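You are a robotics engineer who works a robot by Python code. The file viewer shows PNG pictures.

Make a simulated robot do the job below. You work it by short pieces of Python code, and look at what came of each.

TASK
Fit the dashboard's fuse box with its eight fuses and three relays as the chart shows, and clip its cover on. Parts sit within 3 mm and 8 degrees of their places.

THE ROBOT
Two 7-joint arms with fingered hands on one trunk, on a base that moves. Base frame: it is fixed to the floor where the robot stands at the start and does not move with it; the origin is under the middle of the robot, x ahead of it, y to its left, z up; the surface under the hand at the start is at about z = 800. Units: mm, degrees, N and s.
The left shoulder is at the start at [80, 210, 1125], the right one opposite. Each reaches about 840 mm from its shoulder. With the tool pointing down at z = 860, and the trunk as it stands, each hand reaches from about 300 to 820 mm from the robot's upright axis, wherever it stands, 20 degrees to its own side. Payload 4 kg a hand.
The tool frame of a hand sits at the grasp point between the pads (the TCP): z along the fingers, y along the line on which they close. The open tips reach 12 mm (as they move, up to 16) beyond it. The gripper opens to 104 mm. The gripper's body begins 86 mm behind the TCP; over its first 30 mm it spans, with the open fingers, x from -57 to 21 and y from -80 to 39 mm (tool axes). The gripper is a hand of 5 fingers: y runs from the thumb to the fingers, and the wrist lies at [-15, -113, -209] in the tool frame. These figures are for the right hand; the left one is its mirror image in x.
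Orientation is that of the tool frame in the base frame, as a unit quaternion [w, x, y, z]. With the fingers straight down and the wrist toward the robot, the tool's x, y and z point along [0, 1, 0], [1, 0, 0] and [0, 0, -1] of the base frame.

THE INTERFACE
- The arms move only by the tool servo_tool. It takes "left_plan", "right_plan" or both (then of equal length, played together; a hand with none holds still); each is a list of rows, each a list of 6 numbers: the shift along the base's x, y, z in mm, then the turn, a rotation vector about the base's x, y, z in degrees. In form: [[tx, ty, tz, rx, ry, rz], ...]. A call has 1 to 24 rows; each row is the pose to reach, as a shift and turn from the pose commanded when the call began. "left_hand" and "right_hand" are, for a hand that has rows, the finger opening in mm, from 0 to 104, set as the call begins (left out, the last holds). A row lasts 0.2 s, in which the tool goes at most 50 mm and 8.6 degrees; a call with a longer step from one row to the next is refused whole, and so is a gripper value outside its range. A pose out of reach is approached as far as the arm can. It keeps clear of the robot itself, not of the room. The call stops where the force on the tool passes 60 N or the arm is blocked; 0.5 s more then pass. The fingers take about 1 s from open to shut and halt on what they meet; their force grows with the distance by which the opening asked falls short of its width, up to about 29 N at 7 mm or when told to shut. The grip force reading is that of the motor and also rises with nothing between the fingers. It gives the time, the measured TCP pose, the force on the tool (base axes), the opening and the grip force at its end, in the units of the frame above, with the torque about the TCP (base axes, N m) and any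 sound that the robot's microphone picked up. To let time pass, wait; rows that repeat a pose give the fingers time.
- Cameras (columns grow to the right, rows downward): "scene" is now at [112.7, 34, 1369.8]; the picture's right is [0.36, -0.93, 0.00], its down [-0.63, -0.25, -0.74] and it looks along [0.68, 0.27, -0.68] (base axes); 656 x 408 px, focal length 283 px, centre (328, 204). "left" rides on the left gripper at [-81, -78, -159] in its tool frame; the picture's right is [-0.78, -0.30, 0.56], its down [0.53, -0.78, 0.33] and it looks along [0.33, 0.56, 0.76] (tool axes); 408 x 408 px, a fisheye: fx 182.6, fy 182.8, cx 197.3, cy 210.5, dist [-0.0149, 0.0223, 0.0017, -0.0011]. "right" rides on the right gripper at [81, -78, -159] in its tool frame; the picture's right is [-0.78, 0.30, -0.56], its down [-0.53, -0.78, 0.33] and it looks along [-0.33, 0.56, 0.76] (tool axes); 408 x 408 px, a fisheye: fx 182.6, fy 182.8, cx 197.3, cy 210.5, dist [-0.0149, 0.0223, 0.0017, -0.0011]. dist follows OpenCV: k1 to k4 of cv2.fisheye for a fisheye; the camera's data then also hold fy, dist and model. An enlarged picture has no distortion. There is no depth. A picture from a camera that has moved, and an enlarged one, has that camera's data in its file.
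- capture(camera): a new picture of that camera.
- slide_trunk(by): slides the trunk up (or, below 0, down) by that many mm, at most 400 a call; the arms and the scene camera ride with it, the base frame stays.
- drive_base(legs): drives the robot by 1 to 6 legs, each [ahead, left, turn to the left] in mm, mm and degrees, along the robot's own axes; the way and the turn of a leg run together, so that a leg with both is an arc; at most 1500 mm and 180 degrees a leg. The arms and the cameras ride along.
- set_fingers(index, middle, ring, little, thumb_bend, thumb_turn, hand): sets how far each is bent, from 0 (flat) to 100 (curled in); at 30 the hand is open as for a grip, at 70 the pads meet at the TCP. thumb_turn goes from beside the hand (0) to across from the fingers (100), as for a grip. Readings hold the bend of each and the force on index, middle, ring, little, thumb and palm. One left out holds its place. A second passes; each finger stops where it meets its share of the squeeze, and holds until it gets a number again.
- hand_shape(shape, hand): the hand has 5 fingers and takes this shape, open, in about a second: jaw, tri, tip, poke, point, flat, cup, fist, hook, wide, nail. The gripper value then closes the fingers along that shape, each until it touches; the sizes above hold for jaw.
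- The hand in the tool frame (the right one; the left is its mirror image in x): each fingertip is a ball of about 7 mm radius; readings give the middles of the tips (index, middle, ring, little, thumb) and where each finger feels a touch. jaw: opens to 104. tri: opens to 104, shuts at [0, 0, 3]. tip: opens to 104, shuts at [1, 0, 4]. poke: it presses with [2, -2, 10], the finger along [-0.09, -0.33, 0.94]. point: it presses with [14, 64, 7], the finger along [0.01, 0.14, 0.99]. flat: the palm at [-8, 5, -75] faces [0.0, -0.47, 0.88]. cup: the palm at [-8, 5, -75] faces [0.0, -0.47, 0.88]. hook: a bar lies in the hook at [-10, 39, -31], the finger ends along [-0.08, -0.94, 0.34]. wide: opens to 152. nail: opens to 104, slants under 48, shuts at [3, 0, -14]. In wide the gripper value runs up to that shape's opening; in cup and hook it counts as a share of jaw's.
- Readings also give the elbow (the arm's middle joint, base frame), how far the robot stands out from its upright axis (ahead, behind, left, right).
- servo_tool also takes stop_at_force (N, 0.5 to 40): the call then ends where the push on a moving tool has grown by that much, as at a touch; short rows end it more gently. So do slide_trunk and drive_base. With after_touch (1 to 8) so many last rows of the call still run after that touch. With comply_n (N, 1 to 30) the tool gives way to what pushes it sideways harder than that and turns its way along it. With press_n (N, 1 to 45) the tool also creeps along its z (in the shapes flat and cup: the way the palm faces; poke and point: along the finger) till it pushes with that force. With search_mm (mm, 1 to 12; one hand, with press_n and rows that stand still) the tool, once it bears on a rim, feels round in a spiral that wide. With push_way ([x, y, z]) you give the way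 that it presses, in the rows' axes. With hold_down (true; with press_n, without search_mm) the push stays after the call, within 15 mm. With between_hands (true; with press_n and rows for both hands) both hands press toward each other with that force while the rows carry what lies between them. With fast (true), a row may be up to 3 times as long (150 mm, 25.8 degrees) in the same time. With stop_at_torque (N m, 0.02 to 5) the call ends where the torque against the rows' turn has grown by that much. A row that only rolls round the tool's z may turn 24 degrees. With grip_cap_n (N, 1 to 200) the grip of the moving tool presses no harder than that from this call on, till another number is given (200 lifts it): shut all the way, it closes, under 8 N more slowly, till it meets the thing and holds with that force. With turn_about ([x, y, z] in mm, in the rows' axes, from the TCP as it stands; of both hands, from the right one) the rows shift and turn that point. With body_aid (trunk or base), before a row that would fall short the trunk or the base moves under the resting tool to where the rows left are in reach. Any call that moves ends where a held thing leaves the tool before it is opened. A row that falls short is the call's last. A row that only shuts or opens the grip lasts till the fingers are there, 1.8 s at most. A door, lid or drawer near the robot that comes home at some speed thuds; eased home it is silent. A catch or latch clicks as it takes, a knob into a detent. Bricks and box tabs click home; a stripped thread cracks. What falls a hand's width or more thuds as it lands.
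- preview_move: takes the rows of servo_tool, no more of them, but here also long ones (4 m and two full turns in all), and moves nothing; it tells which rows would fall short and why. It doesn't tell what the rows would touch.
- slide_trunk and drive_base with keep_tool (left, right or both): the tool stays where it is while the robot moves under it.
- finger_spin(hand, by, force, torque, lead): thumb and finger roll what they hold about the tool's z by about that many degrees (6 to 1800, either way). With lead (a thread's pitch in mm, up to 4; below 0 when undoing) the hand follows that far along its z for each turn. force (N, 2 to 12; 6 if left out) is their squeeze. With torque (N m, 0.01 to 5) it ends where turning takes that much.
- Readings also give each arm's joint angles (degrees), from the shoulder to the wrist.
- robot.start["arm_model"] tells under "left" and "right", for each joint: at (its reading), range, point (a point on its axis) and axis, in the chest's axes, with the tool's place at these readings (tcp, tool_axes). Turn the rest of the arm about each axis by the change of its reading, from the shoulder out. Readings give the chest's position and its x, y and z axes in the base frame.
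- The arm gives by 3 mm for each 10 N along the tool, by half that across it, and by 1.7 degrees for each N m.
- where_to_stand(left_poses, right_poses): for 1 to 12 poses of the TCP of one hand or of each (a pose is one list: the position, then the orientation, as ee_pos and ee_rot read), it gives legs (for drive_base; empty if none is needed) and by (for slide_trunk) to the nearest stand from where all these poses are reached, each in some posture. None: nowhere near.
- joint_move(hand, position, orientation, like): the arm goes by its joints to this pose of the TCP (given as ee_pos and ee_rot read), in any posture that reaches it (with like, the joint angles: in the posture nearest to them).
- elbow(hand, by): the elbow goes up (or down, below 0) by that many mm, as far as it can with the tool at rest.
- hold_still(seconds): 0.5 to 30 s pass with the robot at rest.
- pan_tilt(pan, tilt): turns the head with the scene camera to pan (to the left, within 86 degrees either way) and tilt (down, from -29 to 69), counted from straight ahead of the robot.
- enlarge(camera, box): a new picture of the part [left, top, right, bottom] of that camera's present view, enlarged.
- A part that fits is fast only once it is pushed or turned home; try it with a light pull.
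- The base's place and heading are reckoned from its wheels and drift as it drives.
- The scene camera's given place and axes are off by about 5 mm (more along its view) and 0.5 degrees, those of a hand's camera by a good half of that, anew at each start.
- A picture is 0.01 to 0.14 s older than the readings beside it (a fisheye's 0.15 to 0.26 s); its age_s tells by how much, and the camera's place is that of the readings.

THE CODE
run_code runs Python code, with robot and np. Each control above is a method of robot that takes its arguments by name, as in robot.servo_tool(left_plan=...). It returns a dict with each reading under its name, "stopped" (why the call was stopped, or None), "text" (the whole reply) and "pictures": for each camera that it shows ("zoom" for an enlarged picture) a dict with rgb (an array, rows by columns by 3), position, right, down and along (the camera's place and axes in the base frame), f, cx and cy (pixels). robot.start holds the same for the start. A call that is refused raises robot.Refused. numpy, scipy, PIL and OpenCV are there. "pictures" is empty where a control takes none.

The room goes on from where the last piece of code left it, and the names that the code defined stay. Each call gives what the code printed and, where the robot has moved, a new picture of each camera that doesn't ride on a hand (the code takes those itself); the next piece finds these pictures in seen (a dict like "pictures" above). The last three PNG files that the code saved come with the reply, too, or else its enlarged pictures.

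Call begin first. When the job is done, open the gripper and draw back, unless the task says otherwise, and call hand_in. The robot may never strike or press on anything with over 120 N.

Request:
begin()

```text
The code runs in /workdir/runs/start0.
t: 0.0
left_ee_pos: [337.2, 436.4, 1081.5]
left_ee_rot: [-0.001, 0.707, 0.707, -0.001]
left_force: [-0.4, 0.2, 0.5]
left_moment: [0.03, 0.01, -0.01]
left_gripper_width: 103.8
left_finger_force: 0.1
left_shape: jaw
left_bend: [30.0, 30.0, 30.0, 30.0, 30.0, 97.0]
left_finger forces: [0.1, 0.0, 0.0, 0.0, 0.0, 0.0]
left_fingertips: [[-5.6, 58.7, 3.1], [10.8, 59.5, 3.5], [28.0, 60.3, -0.5], [43.6, 57.2, -19.3], [-0.1, -58.8, 2.4]]
left_joint angles: [86.6, 74.2, -29.1, 107.1, 81.6, -115.3, 5.2]
left_elbow: [86.6, 495.0, 1027.5]
right_ee_pos: [503.2, 49.6, 1056.0]
right_ee_rot: [-0.001, 0.707, 0.708, -0.001]
right_force: [0.0, -1.0, 0.5]
right_moment: [-0.01, -0.02, 0.06]
right_gripper_width: 103.5
right_finger_force: 0.0
right_shape: jaw
right_bend: [30.0, 30.0, 30.0, 30.0, 30.0, 97.0]
right_finger forces: [0.1, 0.0, 0.1, 0.1, 0.1, 0.1]
right_fingertips: [[6.1, 58.3, 3.5], [-10.5, 58.6, 3.6], [-27.2, 59.5, -0.2], [-43.1, 57.2, -18.6], [-0.7, -58.6, 2.1]]
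right_joint angles: [-45.9, 68.3, 10.8, 84.6, -36.2, -115.4, 12.4]
right_elbow: [267.3, -13.3, 995.3]
trunk travel left (down, up): [-500.0, 340.0]
robot x, y, heading: [0.8, -0.9, -0.1]
stands out: [580.0, 270.0, 557.0, 299.0]
chest position: [2.6, 1.3, 1125.2]
chest axes: [[1.0, 0.0, -0.002], [0.0, 1.0, -0.002], [0.002, 0.002, 1.0]]
head pan, tilt: [21.4, 42.5]
at 0 s; pictures: scene
```

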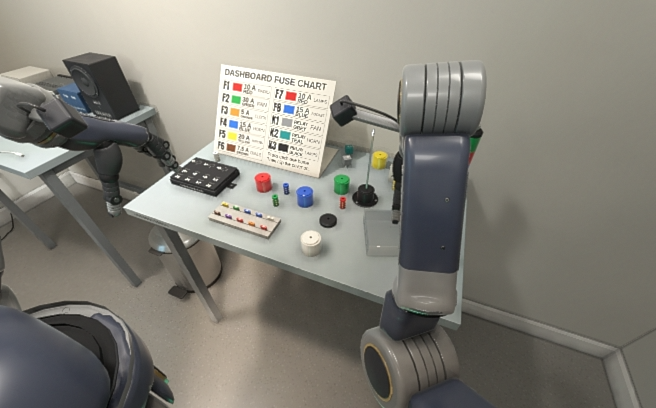

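```python
print(robot.start.keys())
print(robot.start['arm_model'])
from PIL import Image
r=robot.enlarge(camera='scene',box=[205,55,345,185])
Image.fromarray(r['pictures']['zoom']['rgb']).save('a.png')
r=robot.enlarge(camera='scene',box=[160,140,300,250])
Image.fromarray(r['pictures']['zoom']['rgb']).save('b.png')
r=robot.enlarge(camera='scene',box=[290,120,430,270])
Image.fromarray(r['pictures']['zoom']['rgb']).save('c.png')
print(r['text'])
print({k:v for k,v in r['pictures']['zoom'].items() if k!='rgb'})
```

```text
dict_keys(['stopped', 'text', 't', 'left_ee_pos', 'left_ee_rot', 'left_force', 'left_moment', 'left_gripper_width', 'left_finger_force', 'left_shape', 'left_bend', 'left_finger forces', 'left_fingertips', 'left_joint angles', 'left_elbow', 'right_ee_pos', 'right_ee_rot', 'right_force', 'right_moment', 'right_gripper_width', 'right_finger_force', 'right_shape', 'right_bend', 'right_finger forces', 'right_fingertips', 'right_joint angles', 'right_elbow', 'trunk travel left (down, up)', 'robot x, y, heading', 'stands out', 'chest position', 'chest axes', 'head pan, tilt', 'pictures', 'arm_model'])
{'left': {'at': [86.61, 74.23, -29.14, 107.05, 81.6, -115.3, 5.23], 'range': [[-107.0, 107.0], [-66.0, 124.0], [-147.0, 147.0], [2.0, 147.0], [-164.0, 164.0], [-115.0, 115.0], [-172.0, 172.0]], 'point': [[77.6, 207.7, 70.7], [77.7, 207.8, 0.7], [82.9, 294.3, -23.6], [85.0, 492.0, -97.1], [125.1, 464.3, -12.0], [218.9, 447.1, 168.3], [261.1, 447.2, 112.5]], 'axis': [[-0.002, -0.002, 1.0], [0.9983, -0.0591, 0.0019], [-0.0574, -0.9612, 0.2697], [0.865, -0.1828, -0.4672], [-0.4597, 0.0845, -0.8841], [-0.0725, -0.9957, -0.0575], [-0.6037, -0.002, 0.7972]], 'slides': [False, False, False, False, False, False, False], 'tcp': [332.8, 432.6, -40.6], 'tool_axes': [[-0.0001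, 1.0, 0.0025], [1.0, 0.0001, 0.0024], [0.0024, 0.0025, -1.0]]}, 'right': {'at': [-45.92, 68.26, 10.75, 84.63, -36.24, -115.37, 12.41], 'range': [[-107.0, 107.0], [-66.0, 124.0], [-147.0, 147.0], [2.0, 147.0], [-164.0, 164.0], [-115.0, 115.0], [-172.0, 172.0]], 'point': [[77.6, -212.3, 69.8], [77.7, -212.2, -0.2], [136.0, -152.1, -33.3], [264.1, -14.4, -128.8], [294.6, -9.0, -35.7], [385.2, 30.1, 142.8], [427.5, 30.3, 87.0]], 'axis': [[0.002, 0.002, -1.0], [0.7184, -0.6956, 0.0001], [0.6469, 0.668, -0.3678], [0.6581, -0.7327, -0.1734], [0.4443, 0.1919, 0.8751], [0.1714, -0.977, 0.1272], [0.6042, 0.0023, -0.7969]], 'slides': [False, False, False, False, False, False, False], 'tcp': [499.3, 45.7, -66.1], 'tool_axes': [[-0.0002, 1.0, 0.0027], [1.0, 0.0002, 0.0029], [0.0029, 0.0027, -1.0]]}}
2.72 times; it has an f, cx and cy of its own
{'position': array([ 112.7,   34. , 1369.8]), 'right': array([ 0.3647, -0.9311,  0.0011]), 'down': array([-0.6309, -0.248 , -0.7352]), 'along': array([ 0.6848,  0.2675, -0.6779]), 'f': 770.3, 'cx': 241.0, 'cy': 228.5, 'age_s': 0.035}
at 0 s; pictures: a.png, b.png, c.png
```

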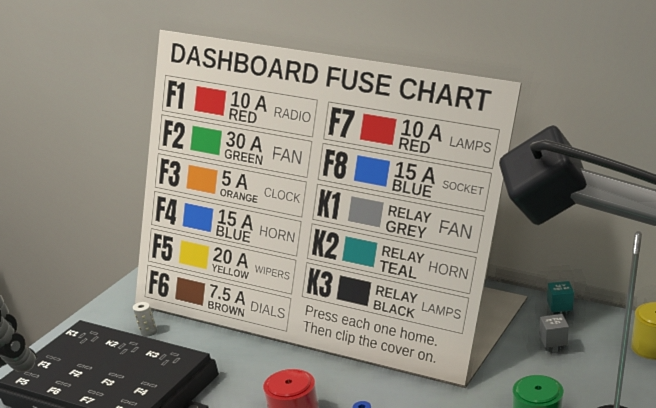

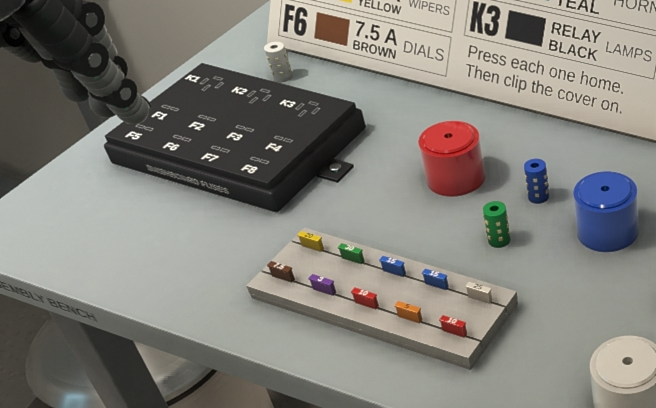

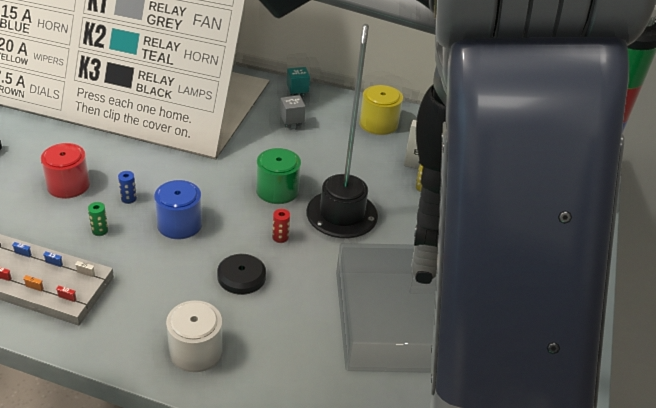

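```python
import cv2, numpy as np
from scipy.spatial.transform import Rotation as Rot
np.set_printoptions(precision=2,suppress=True)
def save(p,name,scale=1):
    im=Image.fromarray(p['rgb'] if isinstance(p,dict) else p)
    if scale!=1: im=im.resize((int(im.width*scale),int(im.height*scale)),Image.LANCZOS)
    im.save(name)
def cap(c):
    return robot.capture(camera=c)['pictures'][c]
def zoom(c,box):
    return robot.enlarge(camera=c,box=[int(round(b)) for b in box])['pictures']['zoom']
def ray(p,u,v):
    if 'dist' in p and p['dist'] is not None:
        K=np.array([[p['f'],0,p['cx']],[0,p['fy'],p['cy']],[0,0,1.]])
        xy=cv2.fisheye.undistortPoints(np.array([[[u,v]]],float),K,np.array(p['dist'],float))[0,0]
    else:
        xy=((u-p['cx'])/p['f'],(v-p['cy'])/p['f'])
    d=np.array(p['along'])+xy[0]*np.array(p['right'])+xy[1]*np.array(p['down'])
    return d/np.linalg.norm(d)
def hit(p,u,v,z):
    d=ray(p,u,v); o=np.array(p['position']); return o+d*(z-o[2])/d[2]
def proj(p,X):
    d=np.array(X,float)-np.array(p['position'])
    c=np.array([d@p['right'],d@p['down'],d@p['along']])
    if 'dist' in p and p['dist'] is not None:
        r=np.hypot(c[0],c[1]); th=np.arctan2(r,c[2]); k=p['dist']
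        td=th*(1+k[0]*th**2+k[1]*th**4+k[2]*th**6+k[3]*th**8)
        return np.array([p['cx']+p['f']*td*c[0]/r,p['cy']+p['fy']*td*c[1]/r])
    return np.array([p['cx']+p['f']*c[0]/c[2],p['cy']+p['f']*c[1]/c[2]])
pl=cap('left'); pr=cap('right')
save(pl,'a.png',2); save(pr,'b.png',2)
print({k:v for k,v in pl.items() if k!='rgb'})
s=robot.start['pictures']['scene']
for n,(u,v,z) in dict(box=(205,175,825),rack=(245,220,810),relay=(350,160,810),cover=(385,235,820),tl=(125,208,800),tr=(460,323,800),chartL=(213,160,800),chartR=(322,180,800)).items(): print(n,hit(s,u,v,z))
```

```text
{'position': array([ 260.1,  355.4, 1240.8]), 'right': array([-0.3 , -0.78, -0.56]), 'down': array([-0.78,  0.54, -0.33]), 'along': array([ 0.55,  0.33, -0.76]), 'f': 182.6, 'cx': 197.3, 'cy': 210.5, 'fy': 182.8, 'dist': array([-0.01,  0.02,  0.  , -0.  ]), 'model': 'fisheye', 'age_s': 0.235}
box [646.58 663.9  825.  ]
rack [534.46 443.39 810.  ]
relay [918.4  266.13 810.  ]
cover [612.45  72.4  820.  ]
tl [455.43 804.2  800.  ]
tr [ 453.36 -122.38  800.  ]
chartL [753.82 725.01 800.  ]
chartR [788.87 319.3  800.  ]
at 0 s; pictures: a.png, b.png
```

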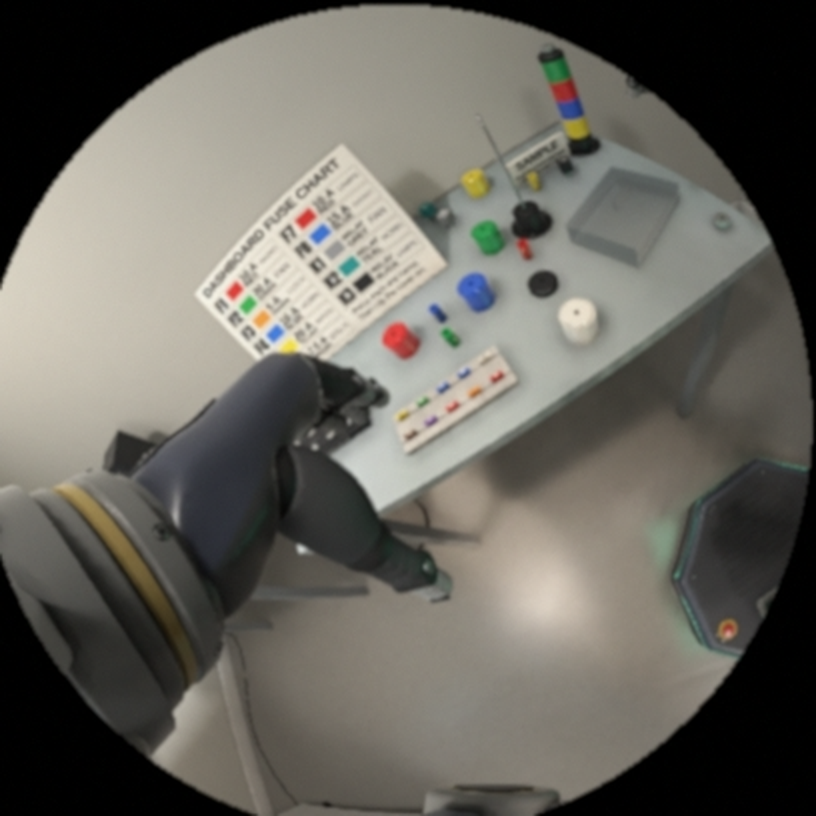

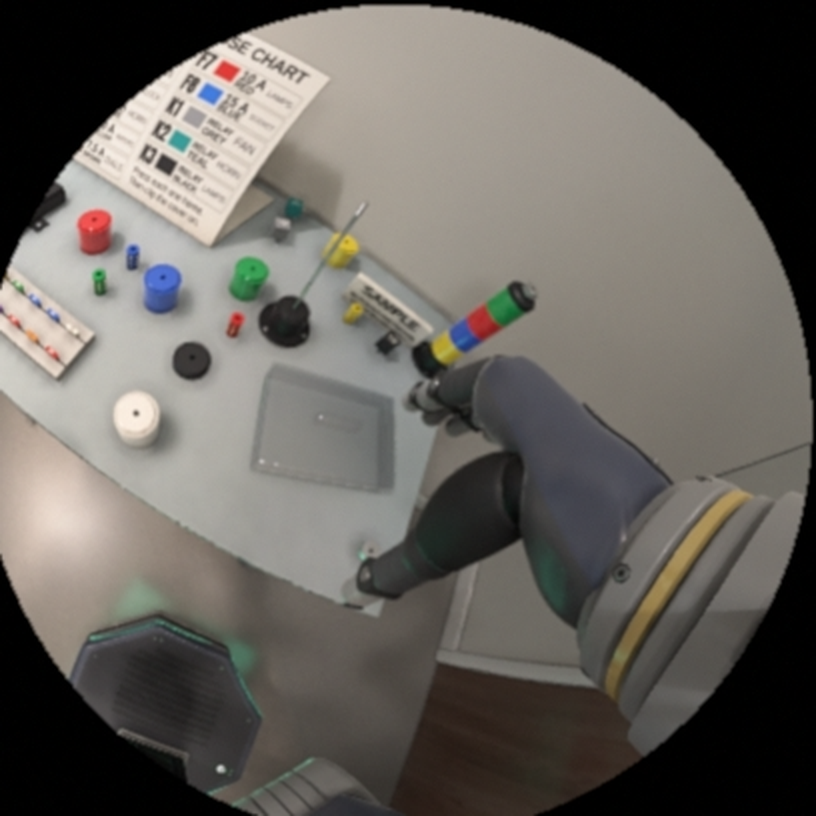

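```python
z=zoom('right',[120,90,260,230]); save(z,'a.png',1.5)
r=robot.pan_tilt(pan=-60,tilt=40); p1=cap('scene')
r=robot.pan_tilt(pan=70,tilt=40); p2=cap('scene')
save(np.vstack([p1['rgb'],p2['rgb']]),'b.png')
r=robot.pan_tilt(pan=21,tilt=42)
print(r['text'])
```

```text
t: 6.0
left_ee_pos: [337.2, 436.3, 1081.8]
left_ee_rot: [-0.002, 0.707, 0.707, -0.002]
left_force: [1.1, 0.2, 0.2]
left_moment: [0.02, 0.01, -0.02]
left_gripper_width: 103.8
left_finger_force: 0.0
left_shape: jaw
left_bend: [30.0, 30.0, 30.0, 30.0, 30.0, 97.0]
left_finger forces: [0.0, 0.0, 0.0, 0.0, 0.0, 0.1]
left_fingertips: [[-5.6, 58.7, 3.1], [10.8, 59.5, 3.5], [28.0, 60.3, -0.5], [43.6, 57.2, -19.3], [-0.1, -58.8, 2.4]]
left_joint angles: [86.6, 74.3, -29.1, 107.0, 81.6, -115.4, 5.3]
left_elbow: [86.6, 495.0, 1027.5]
right_ee_pos: [503.0, 50.0, 1055.8]
right_ee_rot: [-0.001, 0.707, 0.708, -0.001]
right_force: [0.9, 0.7, -0.5]
right_moment: [-0.01, 0.03, 0.01]
right_gripper_width: 103.5
right_finger_force: 0.0
right_shape: jaw
right_bend: [30.0, 30.0, 30.0, 30.0, 30.0, 97.0]
right_finger forces: [0.0, 0.0, 0.0, 0.1, 0.0, 0.1]
right_fingertips: [[6.1, 58.3, 3.5], [-10.5, 58.6, 3.6], [-27.2, 59.5, -0.2], [-43.1, 57.2, -18.6], [-0.7, -58.6, 2.1]]
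right_joint angles: [-46.0, 68.3, 10.7, 84.6, -36.3, -115.4, 12.4]
right_elbow: [267.3, -13.3, 995.3]
trunk travel left (down, up): [-500.0, 340.0]
robot x, y, heading: [0.8, -0.9, -0.1]
stands out: [579.0, 270.0, 557.0, 299.0]
chest position: [2.5, 1.3, 1125.2]
chest axes: [[1.0, 0.0, -0.002], [0.0, 1.0, -0.002], [0.002, 0.002, 1.0]]
head pan, tilt: [21.0, 41.9]
at 6 s; pictures: scene, a.png, b.png
```

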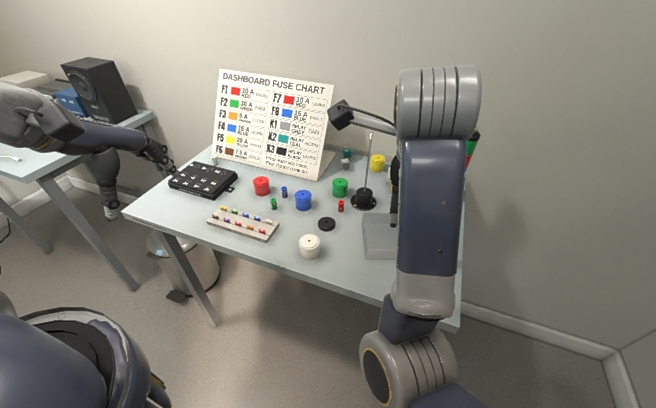

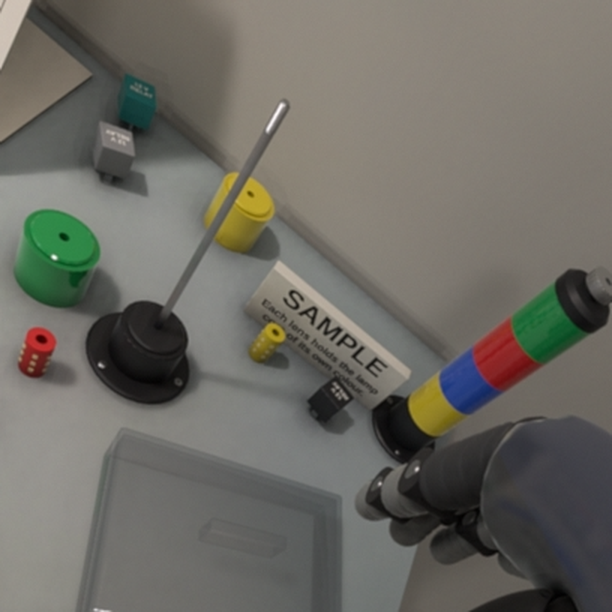

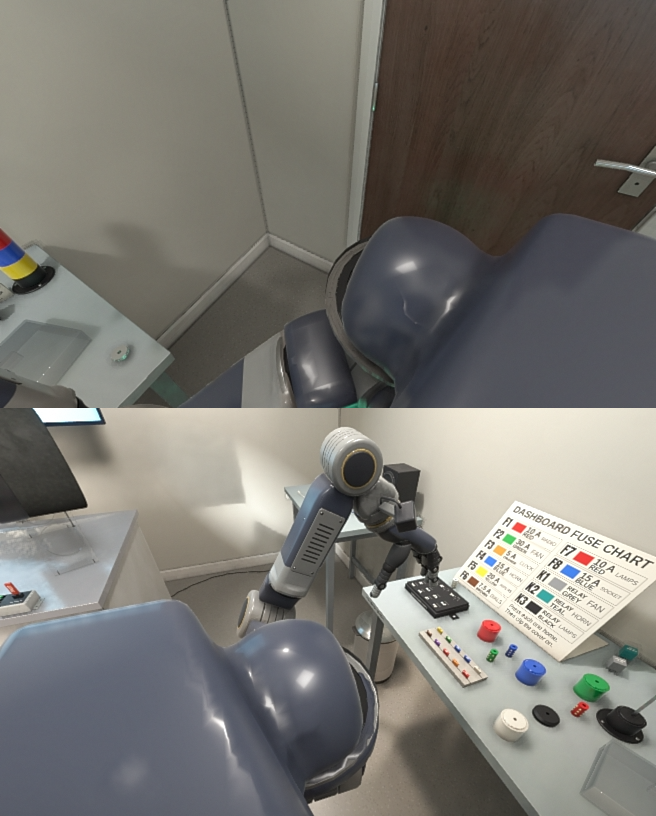

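```python
for n,(u,v,z) in dict(deskcorner=(137,102,750),deskcorner2=(104,200,750),desk9=(137,102,900),desk92=(104,200,900),floor=(175,210,0),bin=(375,270,0),leg=(372,292,0),t2=(285,80,750)).items(): print(n,hit(p2,u,v,z))
for n,(u,v,z) in dict(corner=(268,245,0),door=(330,275,0),w=(175,345,0)).items(): print(n,hit(p1,u,v,z))
r=robot.pan_tilt(pan=86,tilt=30); p2=cap('scene');save(p2,'a.png',1.5)
r=robot.pan_tilt(pan=30,tilt=69); p3=cap('scene');save(p3,'b.png',1.5)
```

```text
deskcorner [-434.49 2054.87  750.  ]
deskcorner2 [-410.25 1066.13  750.  ]
desk9 [-314.9  1581.01  900.  ]
desk92 [-296.49  830.14  900.  ]
floor [-462.45 1934.66    0.  ]
bin [670.35 953.29   0.  ]
leg [587.31 827.3    0.  ]
t2 [ 492.01 2163.91  750.  ]
corner [1019.43 -944.26    0.  ]
door [ 560.07 -943.15    0.  ]
w [ 998.49 -231.33    0.  ]
at 9 s; pictures: scene, a.png, b.png
```

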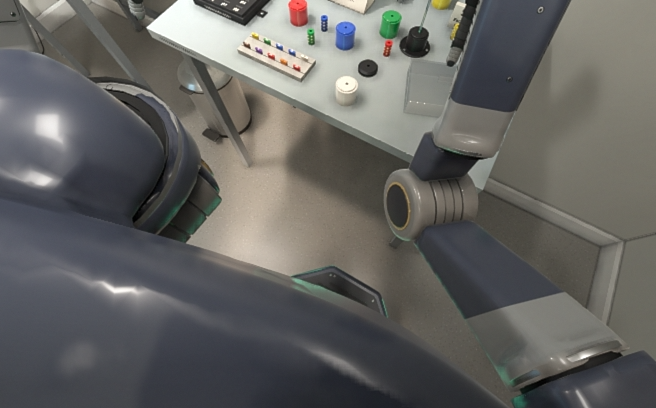

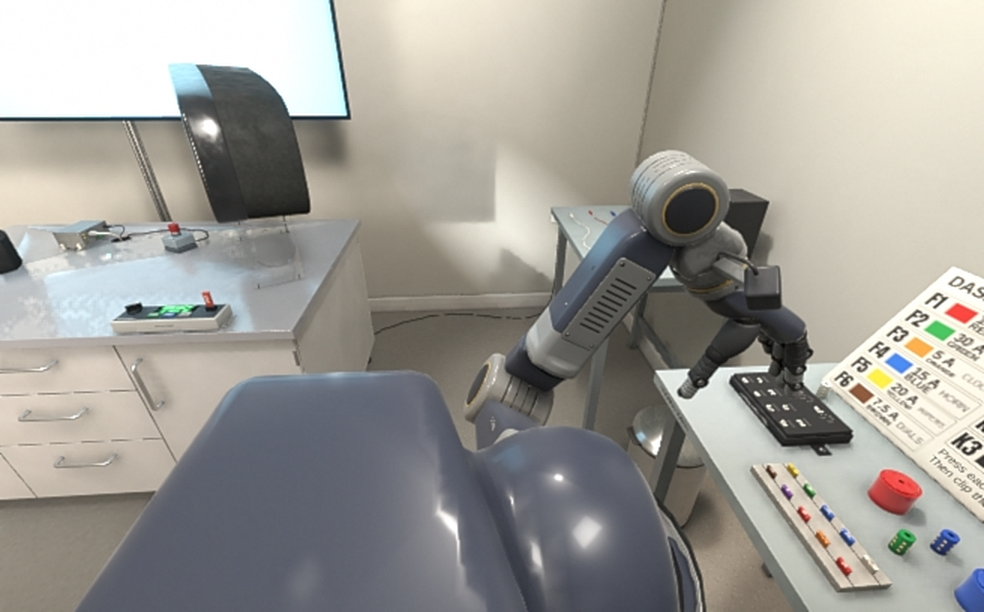

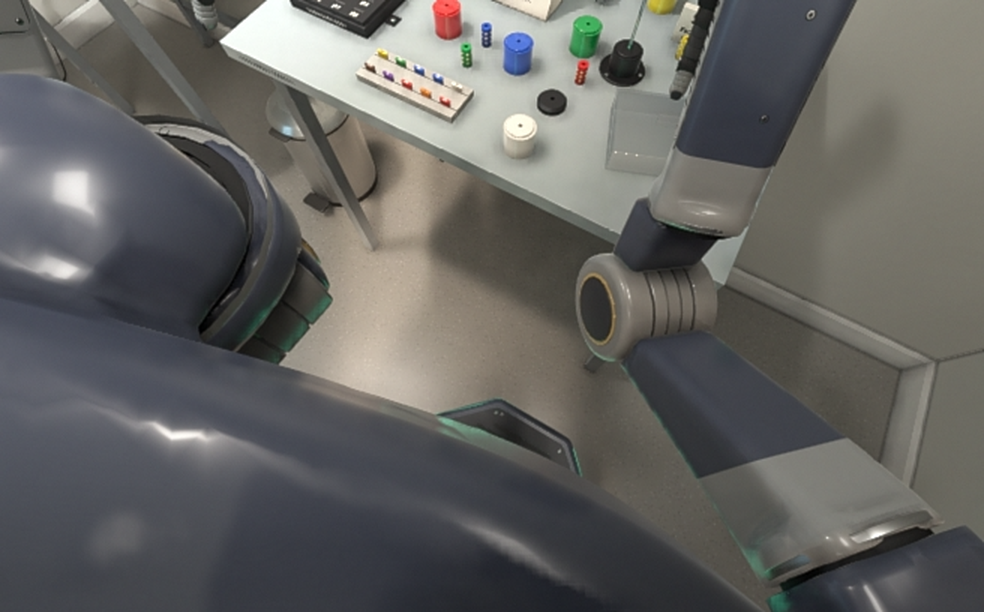

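```python
import time
ST={'r':r}
def upd(r): ST['r']=r; return r
def state():
    return upd(robot.hold_still(seconds=0.5))
def q2R(q): return Rot.from_quat([q[1],q[2],q[3],q[0]])
def R2q(R):
    q=R.as_quat(); return [q[3],q[0],q[1],q[2]]
def pose(h,r=None):
    r=r or ST['r']; return np.array(r[h+'_ee_pos'],float), q2R(r[h+'_ee_rot'])
R0=Rot.from_matrix(np.array([[0,1,0],[1,0,0],[0,0,-1]]).T)
def Rz(a): return Rot.from_euler('z',a,degrees=True)
def Ry(a): return Rot.from_euler('y',a,degrees=True)
def Rx(a): return Rot.from_euler('x',a,degrees=True)
def brief(h,r=None):
    r=r or ST['r']; p,R=pose(h,r)
    print(h,'pos',p,'rot',(R*R0.inv()).as_rotvec(degrees=True),'F',np.array(r[h+'_force']),'w',r[h+'_gripper_width'],'gf',r[h+'_finger_force'],'stop',r['stopped'])
def rows_for(d,rv,step=40,astep=7,nmin=1):
    n=int(max(nmin,np.ceil(np.linalg.norm(d)/step),np.ceil(np.linalg.norm(rv)/astep)))
    return [list(map(float,np.r_[d,rv]*(i+1)/n)) for i in range(n)]
def rel(h,d,rv=(0,0,0),step=40,astep=7,grip=None,hold=0,**kw):
    d=np.array(d,float); rv=np.array(rv,float)
    rows=rows_for(d,rv,step,astep)
    if len(rows)+hold>24:
        k=int(np.ceil((len(rows)+hold)/22))
        for i in range(k):
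            r=rel(h,d/k,rv/k,step,astep,grip if i==0 else None,hold if i==k-1 else 0,**kw)
            if r['stopped']: break
        return r
    rows+= [rows[-1]]*hold
    a={h+'_plan':rows}
    if grip is not None: a[h+'_hand']=float(grip)
    return upd(robot.servo_tool(**a,**kw))
def goto(h,p,R=None,**kw):
    p0,Rc=pose(h)
    rv=(R*Rc.inv()).as_rotvec(degrees=True) if R is not None else np.zeros(3)
    return rel(h,np.array(p,float)-p0,rv,**kw)
def extra(r=None):
    r=r or ST['r']
    ks=('left_','right_','t:','trunk travel','robot x','stands out','chest ','head pan')
    for l in r['text'].split('\n'):
        if not l.startswith(ks): print('  >>',l)
robot.pan_tilt(pan=20,tilt=45)
state()
r=goto('right',[400,-280,1056]); brief('right'); extra()
print(r['right_joint angles'],r['right_elbow'],r['stands out'])
```

```text
right pos [ 400.7 -278.5 1057.4] rot [0.   0.16 0.08] F [-0.1  0.9 -1. ] w 103.9 gf 0.0 stop None
  >> right joints allow a turn about the tool's z of: [150.0, 0.0]
[-39.5, 101.9, 59.0, 120.2, -78.8, -104.6, -77.2] [295.8, -9.2, 1175.5] [477.0, 270.0, 556.0, 341.0]
at 14 s; pictures: scene
```

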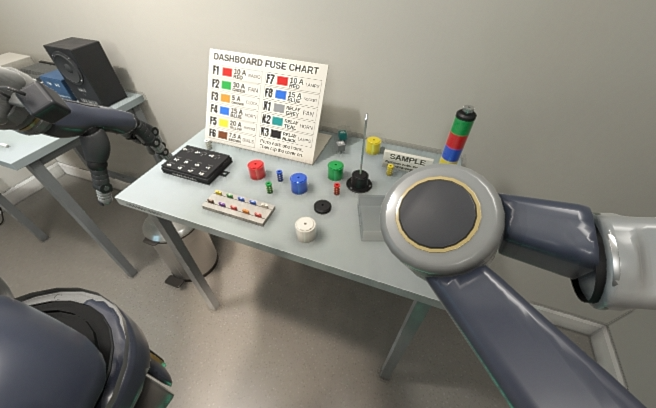

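```python
AM=robot.start['arm_model']
def fk(h,q,r=None,allp=False):
    m=AM[h]; T=np.eye(4); pts=[]
    for i in range(7):
        a=np.array(m['axis'][i]); a=a/np.linalg.norm(a); p=np.array(m['point'][i])
        pts.append((T@np.r_[p,1])[:3])
        R=Rot.from_rotvec(a*np.radians(q[i]-m['at'][i])).as_matrix()
        J=np.eye(4); J[:3,:3]=R; J[:3,3]=p-R@p; T=T@J
    tcp=(T@np.r_[m['tcp'],1])[:3]; Rt=T[:3,:3]@np.array(m['tool_axes']).T
    r=r or ST['r']; C=np.array(r['chest axes']).T; c=np.array(r['chest position'])
    if allp: return [C@p+c for p in pts]+[C@tcp+c]
    return C@tcp+c, Rot.from_matrix(C@Rt)
ql=r['left_joint angles']
for h,q in (('left',ql),('right',ql),('right',r['right_joint angles'])):
    p,R=fk(h,q); print(h,p,(R*R0.inv()).as_rotvec(degrees=True))
from scipy.optimize import least_squares
def ik(h,p,R,q0,r=None,w=0.02):
    lo=np.array(AM[h]['range'])[:,0]; hi=np.array(AM[h]['range'])[:,1]
    def f(q):
        pp,RR=fk(h,q,r); return np.r_[pp-p,5*(RR*R.inv()).as_rotvec(degrees=True),w*(q-np.array(q0))]
    s=least_squares(f,np.clip(q0,lo+1,hi-1),bounds=(lo,hi)); return s.x,np.linalg.norm(s.fun[:6])
q,e=ik('right',np.array([340,-400,1056]),R0,ql); print(q,e,fk('right',q,allp=True))
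```

```text
left [ 335.    434.48 1083.48] [ 0.04  0.05 -0.03]
right [ 335.08 -435.77 1082.68] [0.07 0.05 0.04]
right [ 399.03 -280.95 1058.78] [-0.05  0.    0.08]
[  85.12   69.8   -32.    115.18   79.56 -114.33   10.99] 0.0015425377182953879 [array([  79.83, -210.72, 1195.31]), array([  79.84, -210.6 , 1125.31]), array([  86.96, -294.78, 1094.16]), array([  92.72, -486.11, 1005.55]), array([ 131.4 , -450.4 , 1088.35]), array([ 226.5 , -415.01, 1265.27]), array([ 268.64, -414.97, 1209.35]), array([ 340., -400., 1056.])]
at 14 s; pictures: none, as the robot has not moved
```

```python
r=upd(robot.joint_move(hand='right',position=[340,-400,1056],orientation=R2q(R0),like=list(q)))
brief('right'); print(r['right_joint angles'],r['right_elbow'],r['stands out']); extra()
robot.pan_tilt(pan=5,tilt=42)
s0=cap('scene')
z=zoom('scene',[370,130,530,270]); save(z,'a.png',1.5); zc0=z
```

```text
Traceback (most recent call last):
  File "code7", line 2, in <module>
    r=upd(robot.joint_move(hand='right',position=[340,-400,1056],orientation=R2q(R0),like=list(q)))
          ~~~~~~~~~~~~~~~~^^^^^^^^^^^^^^^^^^^^^^^^^^^^^^^^^^^^^^^^^^^^^^^^^^^^^^^^^^^^^^^^^^^^^^^^
Refused: it found no way there; nothing moved
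at 14 s; pictures: scene
```

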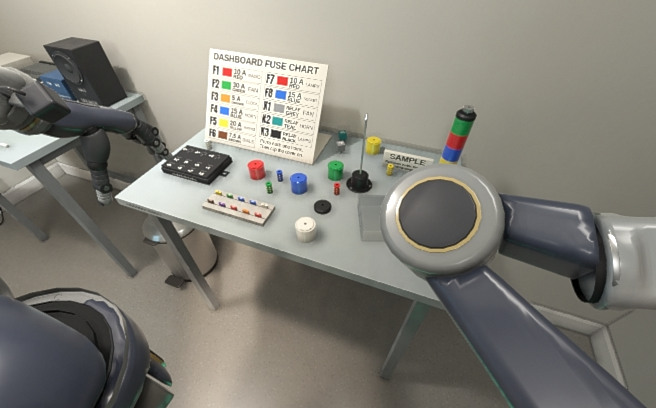

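```python
r=goto('right',[470,-280,1120],Ry(-35)*R0); brief('right'); print(r['right_joint angles'],r['right_elbow']); extra()
r=upd(robot.elbow(hand='right',by=-300)); brief('right'); print(r['right_joint angles'],r['right_elbow']); extra()
```

```text
right pos [ 468.9 -283.5 1120. ] rot [ -0.08 -35.15  -0.16] F [0.  0.4 0.4] w 103.9 gf 0.0 stop None
[-40.7, 102.9, 65.7, 129.4, -42.7, -96.3, -81.7] [292.6, -3.7, 1186.2]
  >> right joints allow a turn about the tool's z of: [0.0, -20.0]
right pos [ 468.8 -283.3 1119.9] rot [  0.   -35.05  -0.08] F [0.7 0.5 1.2] w 103.9 gf 0.1 stop None
[-19.4, 70.5, 45.6, 129.6, -13.6, -114.9, -46.6] [340.4, -103.3, 1012.6]
  >> right hand out of reach, approached as far as the arm can: row 1
at 18 s; pictures: scene
```

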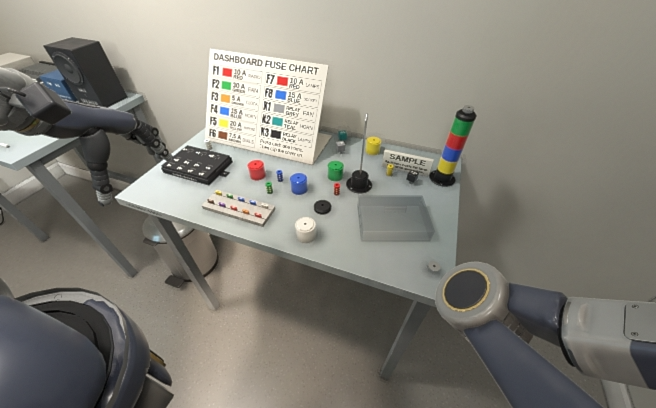

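```python
s0=cap('scene')
z=zoom('scene',[325,120,475,280]); save(z,'a.png',2); zc0=z
q,e=ik('right',np.array([420,-400,1100]),Ry(-35)*R0,[60,55,-20,115,50,-100,0]); print(q,e)
try:
    r=upd(robot.joint_move(hand='right',position=[420,-400,1100],orientation=R2q(Ry(-35)*R0),like=list(q)))
except robot.Refused as ex: print(ex)
brief('right'); print(r['right_joint angles'],r['right_elbow'],r['stands out']); extra()
```

```text
[ 67.26  47.88  -9.76 122.46  60.15 -96.76  -5.37] 0.0029254300717767804
right pos [ 420.5 -400.1 1100. ] rot [ -0.08 -34.82   0.08] F [-0.6  0.4  0. ] w 103.9 gf 0.0 stop None
[97.7, 60.6, -43.2, 122.4, 74.8, -71.5, 5.2] [28.9, -461.7, 963.8] [479.0, 270.0, 555.0, 527.0]
at 23 s; pictures: scene, a.png
```

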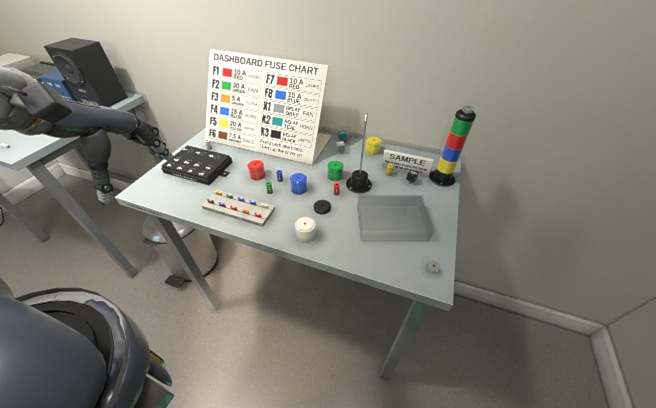

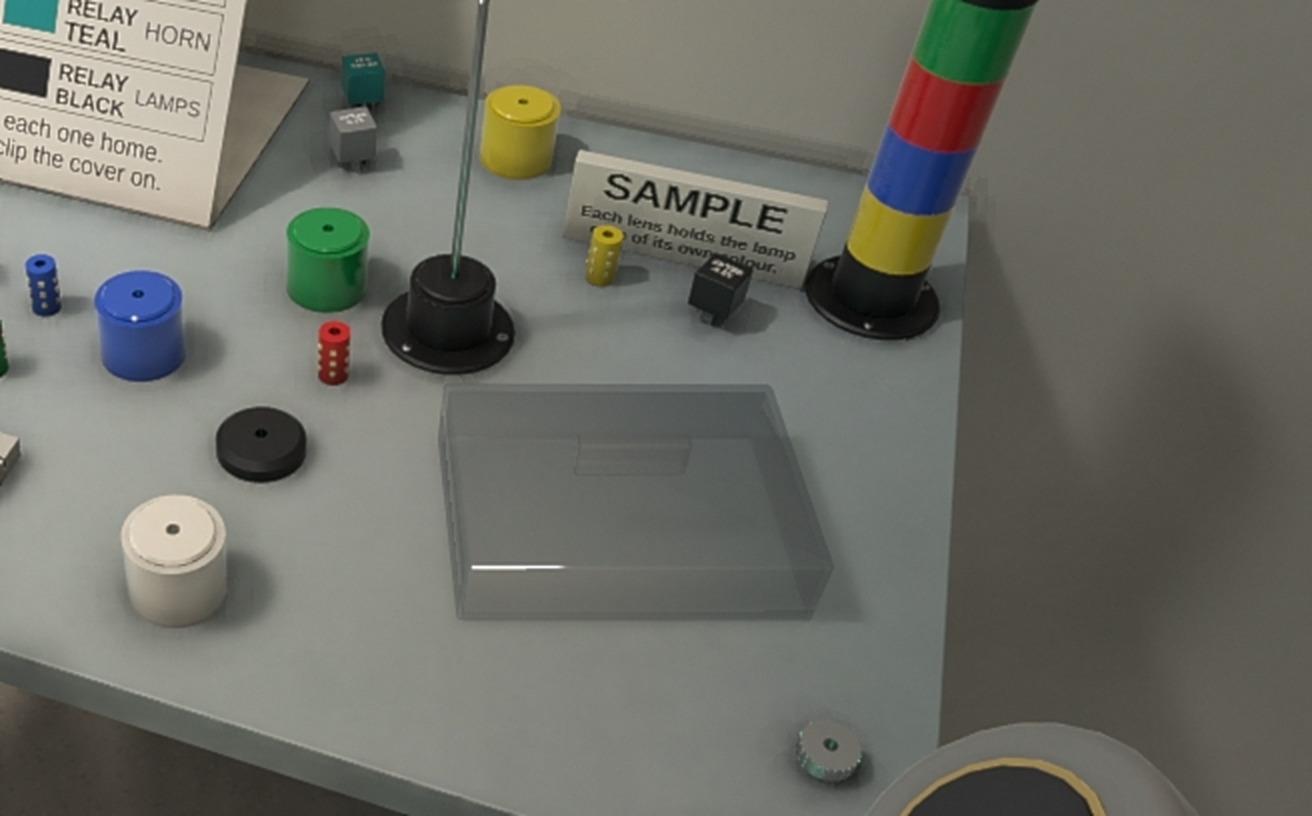

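```python
r=upd(robot.drive_base(legs=[[0,400,0],[100,0,0]])); print(r['robot x, y, heading'],r['stopped']); brief('left'); extra()
robot.pan_tilt(pan=15,tilt=50)
s1=cap('scene')
def zat(c,X,half,p=None,asp=None):
    p=p or cap(c); u,v=proj(p,X)
    W,H=(656,408) if c=='scene' else (408,408)
    hw=half*(W/H if asp is None else asp); hh=half
    u=np.clip(u,hw,W-hw); v=np.clip(v,hh,H-hh)
    return zoom(c,[u-hw,v-hh,u+hw,v+hh])
zb1=zat('scene',[647,664,825],40,s1); save(zb1,'a.png',2)
zr1=zat('scene',[535,443,810],40,s1); save(zr1,'b.png',2)
```

```text
[98.7, 376.5, -0.5] None
left pos [ 436.3  808.3 1080.9] rot [-0.08  0.08 -0.16] F [-0.3  1.  -0.1] w 103.8 gf 0.1 stop None
at 28 s; pictures: scene, a.png, b.png
```

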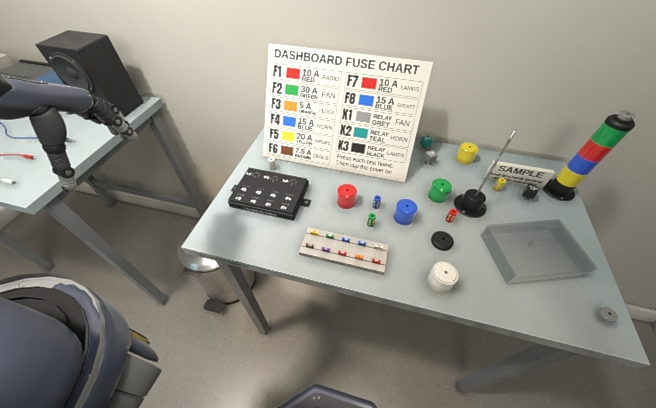

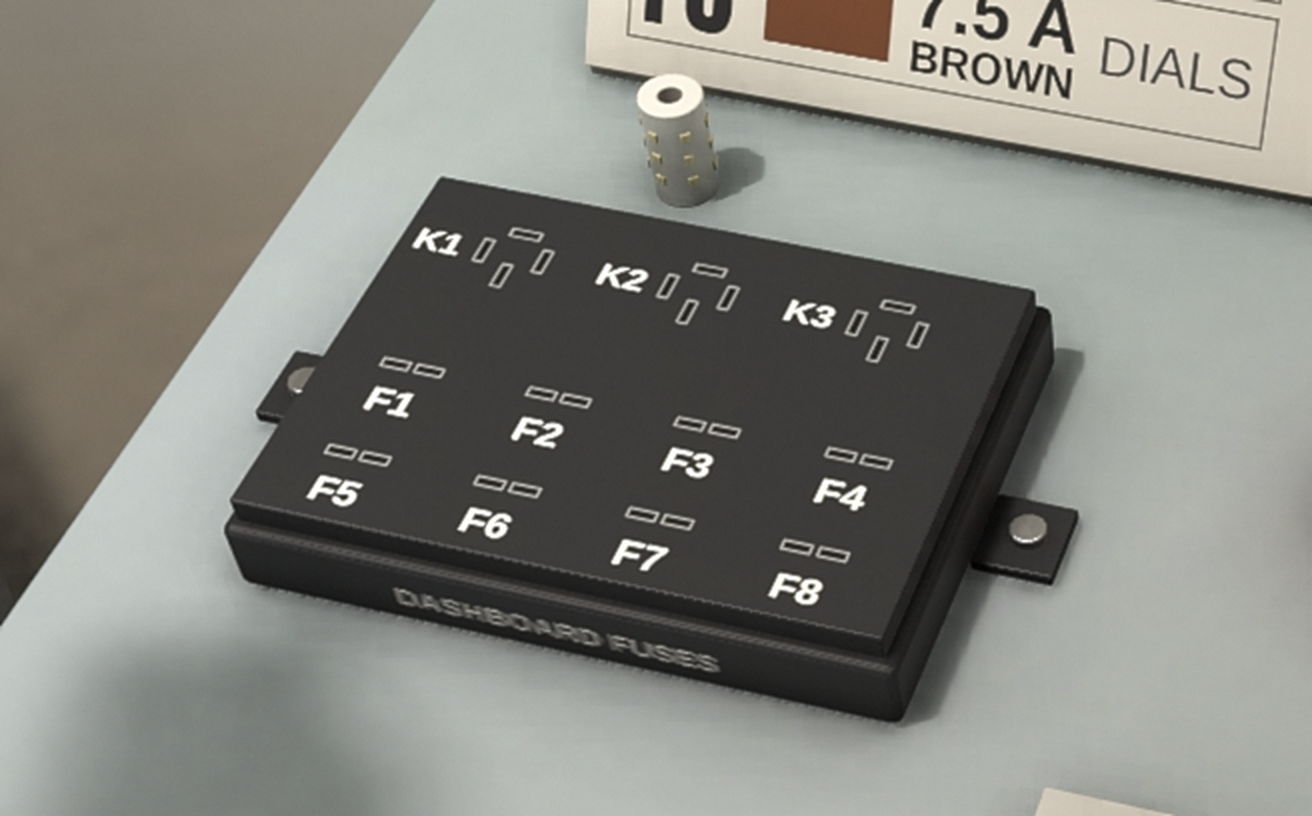

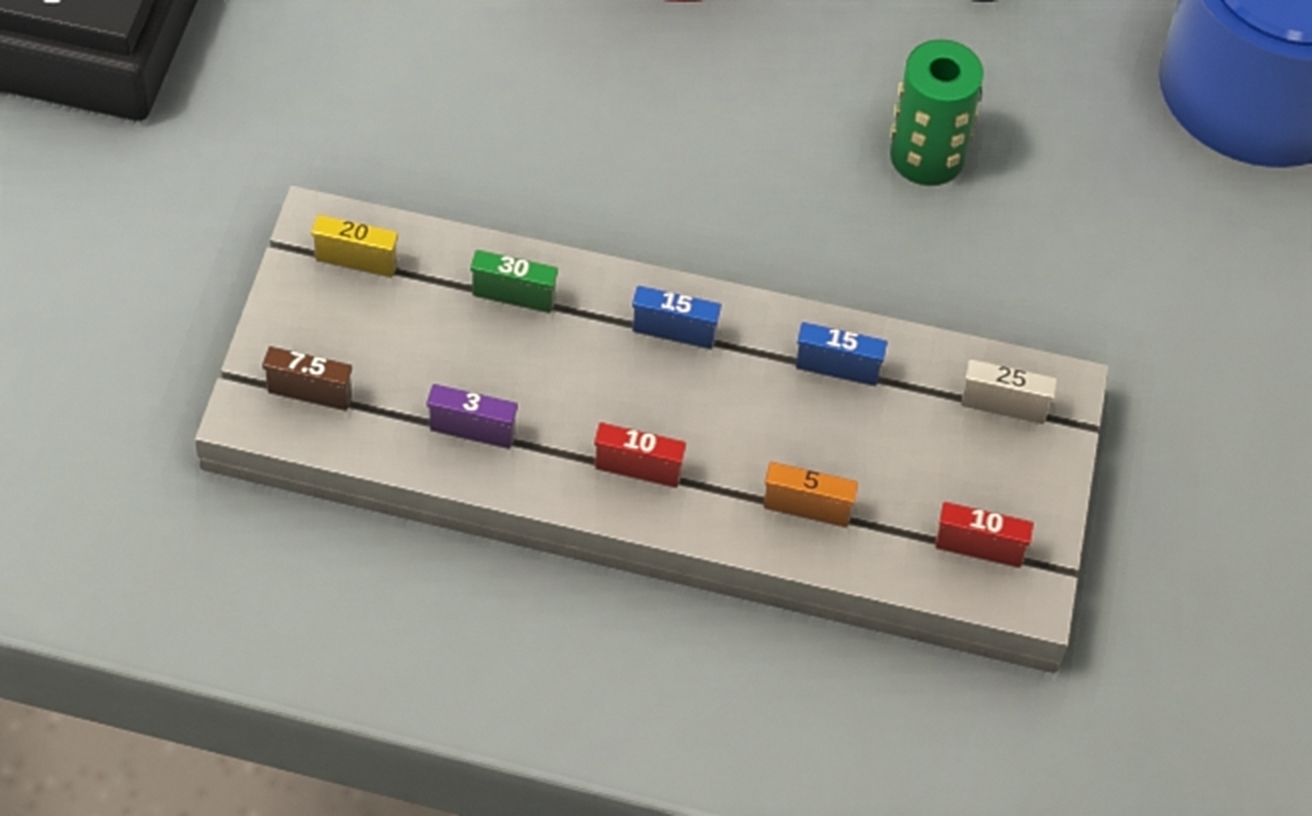

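```python
def h2(p,u,v,z,s=2): return hit(p,(u+0.5)/s-0.5,(v+0.5)/s-0.5,z)
for n,(u,v) in dict(c_fl=(442,177),c_fr=(1034,290),c_nr=(882,638),c_nl=(231,498),F1=(412,368),F2=(558,398),F3=(707,428),F4=(858,459),F5=(358,456),F6=(507,487),F7=(660,519),F8=(815,551),K1l=(484,250),K1r=(542,262),K1t=(526,235),K1b=(501,276),K2l=(668,286),K2r=(728,297),K3l=(856,323),K3r=(918,335)).items(): print(n,h2(zb1,u,v,826))
print('bottom',h2(zb1,900,720,800),h2(zb1,245,580,800),'lamp',h2(zb1,687,185,800),h2(zb1,670,95,835))
for n,(u,v) in dict(y=(355,230),g=(514,266),b1=(677,302),b2=(842,339),w=(1011,377),br=(307,363),p=(472,402),r1=(640,441),o=(811,480),r2=(986,521)).items(): print(n,h2(zr1,u,v,822))
print(h2(zr1,1058,672,800),h2(zr1,1067,646,811),h2(zr1,196,438,811),h2(zr1,200,467,800))
print(r['left_joint angles'])
```

```text
c_fl [712.21 752.55 826.  ]
c_fr [711.37 584.36 826.  ]
c_nr [591.6  584.37 826.  ]
c_nl [592.69 753.4  826.  ]
F1 [644.41 729.49 826.  ]
F2 [644.1  689.25 826.  ]
F3 [643.99 649.01 826.  ]
F4 [643.69 608.9  826.  ]
F5 [613.26 729.41 826.  ]
F6 [613.12 689.37 826.  ]
F7 [612.93 649.   826.  ]
F8 [612.87 608.91 826.  ]
K1l [688.9  729.71 826.  ]
K1r [688.57 713.02 826.  ]
K1t [697.   721.28 826.  ]
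K1b [680.99 721.31 826.  ]
K2l [688.59 677.48 826.  ]
K2r [688.75 660.81 826.  ]
K3l [688.21 625.31 826.  ]
K3r [688.16 608.39 826.  ]
bottom [587.64 581.06 800.  ] [587.57 754.6  800.  ] lamp [751.38 701.38 800.  ] [749.77 700.14 835.  ]
y [554.85 517.79 822.  ]
g [554.5  480.78 822.  ]
b1 [554.39 443.62 822.  ]
b2 [554.13 406.69 822.  ]
w [553.85 369.59 822.  ]
br [518.74 518.02 822.  ]
p [518.34 480.83 822.  ]
r1 [518.12 443.76 822.  ]
o [518.06 406.81 822.  ]
r2 [517.75 369.71 822.  ]
[499.12 348.95 800.  ] [499.6  348.79 811.  ] [500.86 538.33 811.  ] [500.07 538.05 800.  ]
[86.5, 74.0, -29.2, 106.9, 81.3, -115.3, 5.0]
at 28 s; pictures: none, as the robot has not moved
```

```python
r=goto('left',[540,640,960],R0); brief('left'); print(r['left_joint angles'],r['left_elbow']); extra()
ims=[]
for sh in ('tri','nail','tip'):
    r=upd(robot.hand_shape(shape=sh,hand='left')); print(sh,r['left_fingertips'])
    for g in (30,16,6):
        r=rel('left',[0,0,0],grip=g,hold=4); print(g,r['left_gripper_width'],r['left_fingertips'])
    ims.append(zat('left',pose('left')[0],50)['rgb'])
    ims.append(zat('scene',pose('left')[0]+[0,0,30],50,asp=1)['rgb'])
save(np.vstack([np.hstack(ims[0::2]),np.hstack(ims[1::2])]),'a.png')
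```

```text
left pos [539.7 639.4 959. ] rot [-0.08  0.08 -0.16] F [0.1 0.  1.2] w 103.8 gf 0.1 stop None
[69.3, 69.0, -65.2, 120.8, 57.7, -92.9, 37.1] [259.5, 849.5, 1012.4]
  >> left joints allow a turn about the tool's z of: [160.0, -80.0]
tri [[-8.5, 58.0, 3.0], [9.1, 58.6, 4.1], [26.2, -7.2, -52.0], [36.9, -8.6, -57.7], [-0.1, -58.8, 2.4]]
30 32.2 [[-8.0, 22.3, 4.6], [9.3, 21.4, 4.0], [25.3, -8.6, -56.6], [37.0, -7.8, -60.9], [-0.3, -22.8, 2.7]]
16 14.8 [[-9.0, 15.0, 4.0], [8.6, 15.0, 2.9], [24.8, -6.7, -55.7], [36.8, -7.9, -62.3], [0.1, -16.5, 3.3]]
6 5.4 [[-9.3, 10.1, 3.9], [8.7, 9.8, 3.9], [25.2, -6.6, -56.2], [36.8, -7.9, -62.3], [0.1, -10.8, 3.2]]
nail [[-1.7, 58.0, 2.6], [8.5, -4.4, -43.6], [25.2, -6.6, -56.2], [36.8, -7.9, -62.3], [-0.5, -57.6, 2.2]]
30 31.0 [[-1.8, 21.7, -13.9], [8.5, -3.5, -46.5], [25.2, -6.6, -56.2], [36.8, -7.9, -62.3], [-1.1, -22.6, -15.1]]
16 15.6 [[-3.5, 15.6, -14.0], [8.5, -3.5, -46.5], [25.3, -7.5, -56.0], [36.8, -7.9, -62.3], [-3.4, -15.5, -14.8]]
6 4.9 [[-4.2, 9.8, -14.0], [8.5, -3.5, -46.5], [25.6, -6.4, -54.8], [36.2, -7.7, -61.8], [-1.6, -10.7, -15.2]]
tip [[-0.4, 56.9, 2.9], [8.5, -3.5, -46.5], [25.6, -6.4, -54.8], [36.2, -7.7, -61.8], [-0.8, -58.0, 2.3]]
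30 28.6 [[0.2, 21.1, 3.4], [8.5, -3.5, -46.5], [25.6, -6.4, -54.8], [36.2, -7.4, -62.7], [0.3, -23.1, 3.3]]
16 13.9 [[0.0, 15.0, 3.8], [8.5, -3.5, -46.5], [25.6, -6.4, -54.8], [37.1, -7.0, -62.3], [-0.1, -15.3, 3.3]]
6 6.2 [[-1.2, 9.9, 4.5], [8.5, -3.5, -46.5], [25.6, -6.4, -54.8], [36.2, -8.5, -62.5], [0.2, -11.0, 3.5]]
Traceback (most recent call last):
  File "code12", line 10, in <module>
    save(np.vstack([np.hstack(ims[0::2]),np.hstack(ims[1::2])]),'a.png')
         ~~~~~~~~~^^^^^^^^^^^^^^^^^^^^^^^^^^^^^^^^^^^^^^^^^^^^^
ValueError: all the input array dimensions except for the concatenation axis must match exactly, but along dimension 1, the array at index 0 has size 1224 and the array at index 1 has size 1968
at 50 s; pictures: scene, 054_zoom.png, 060_zoom.png, 062_zoom.png
```

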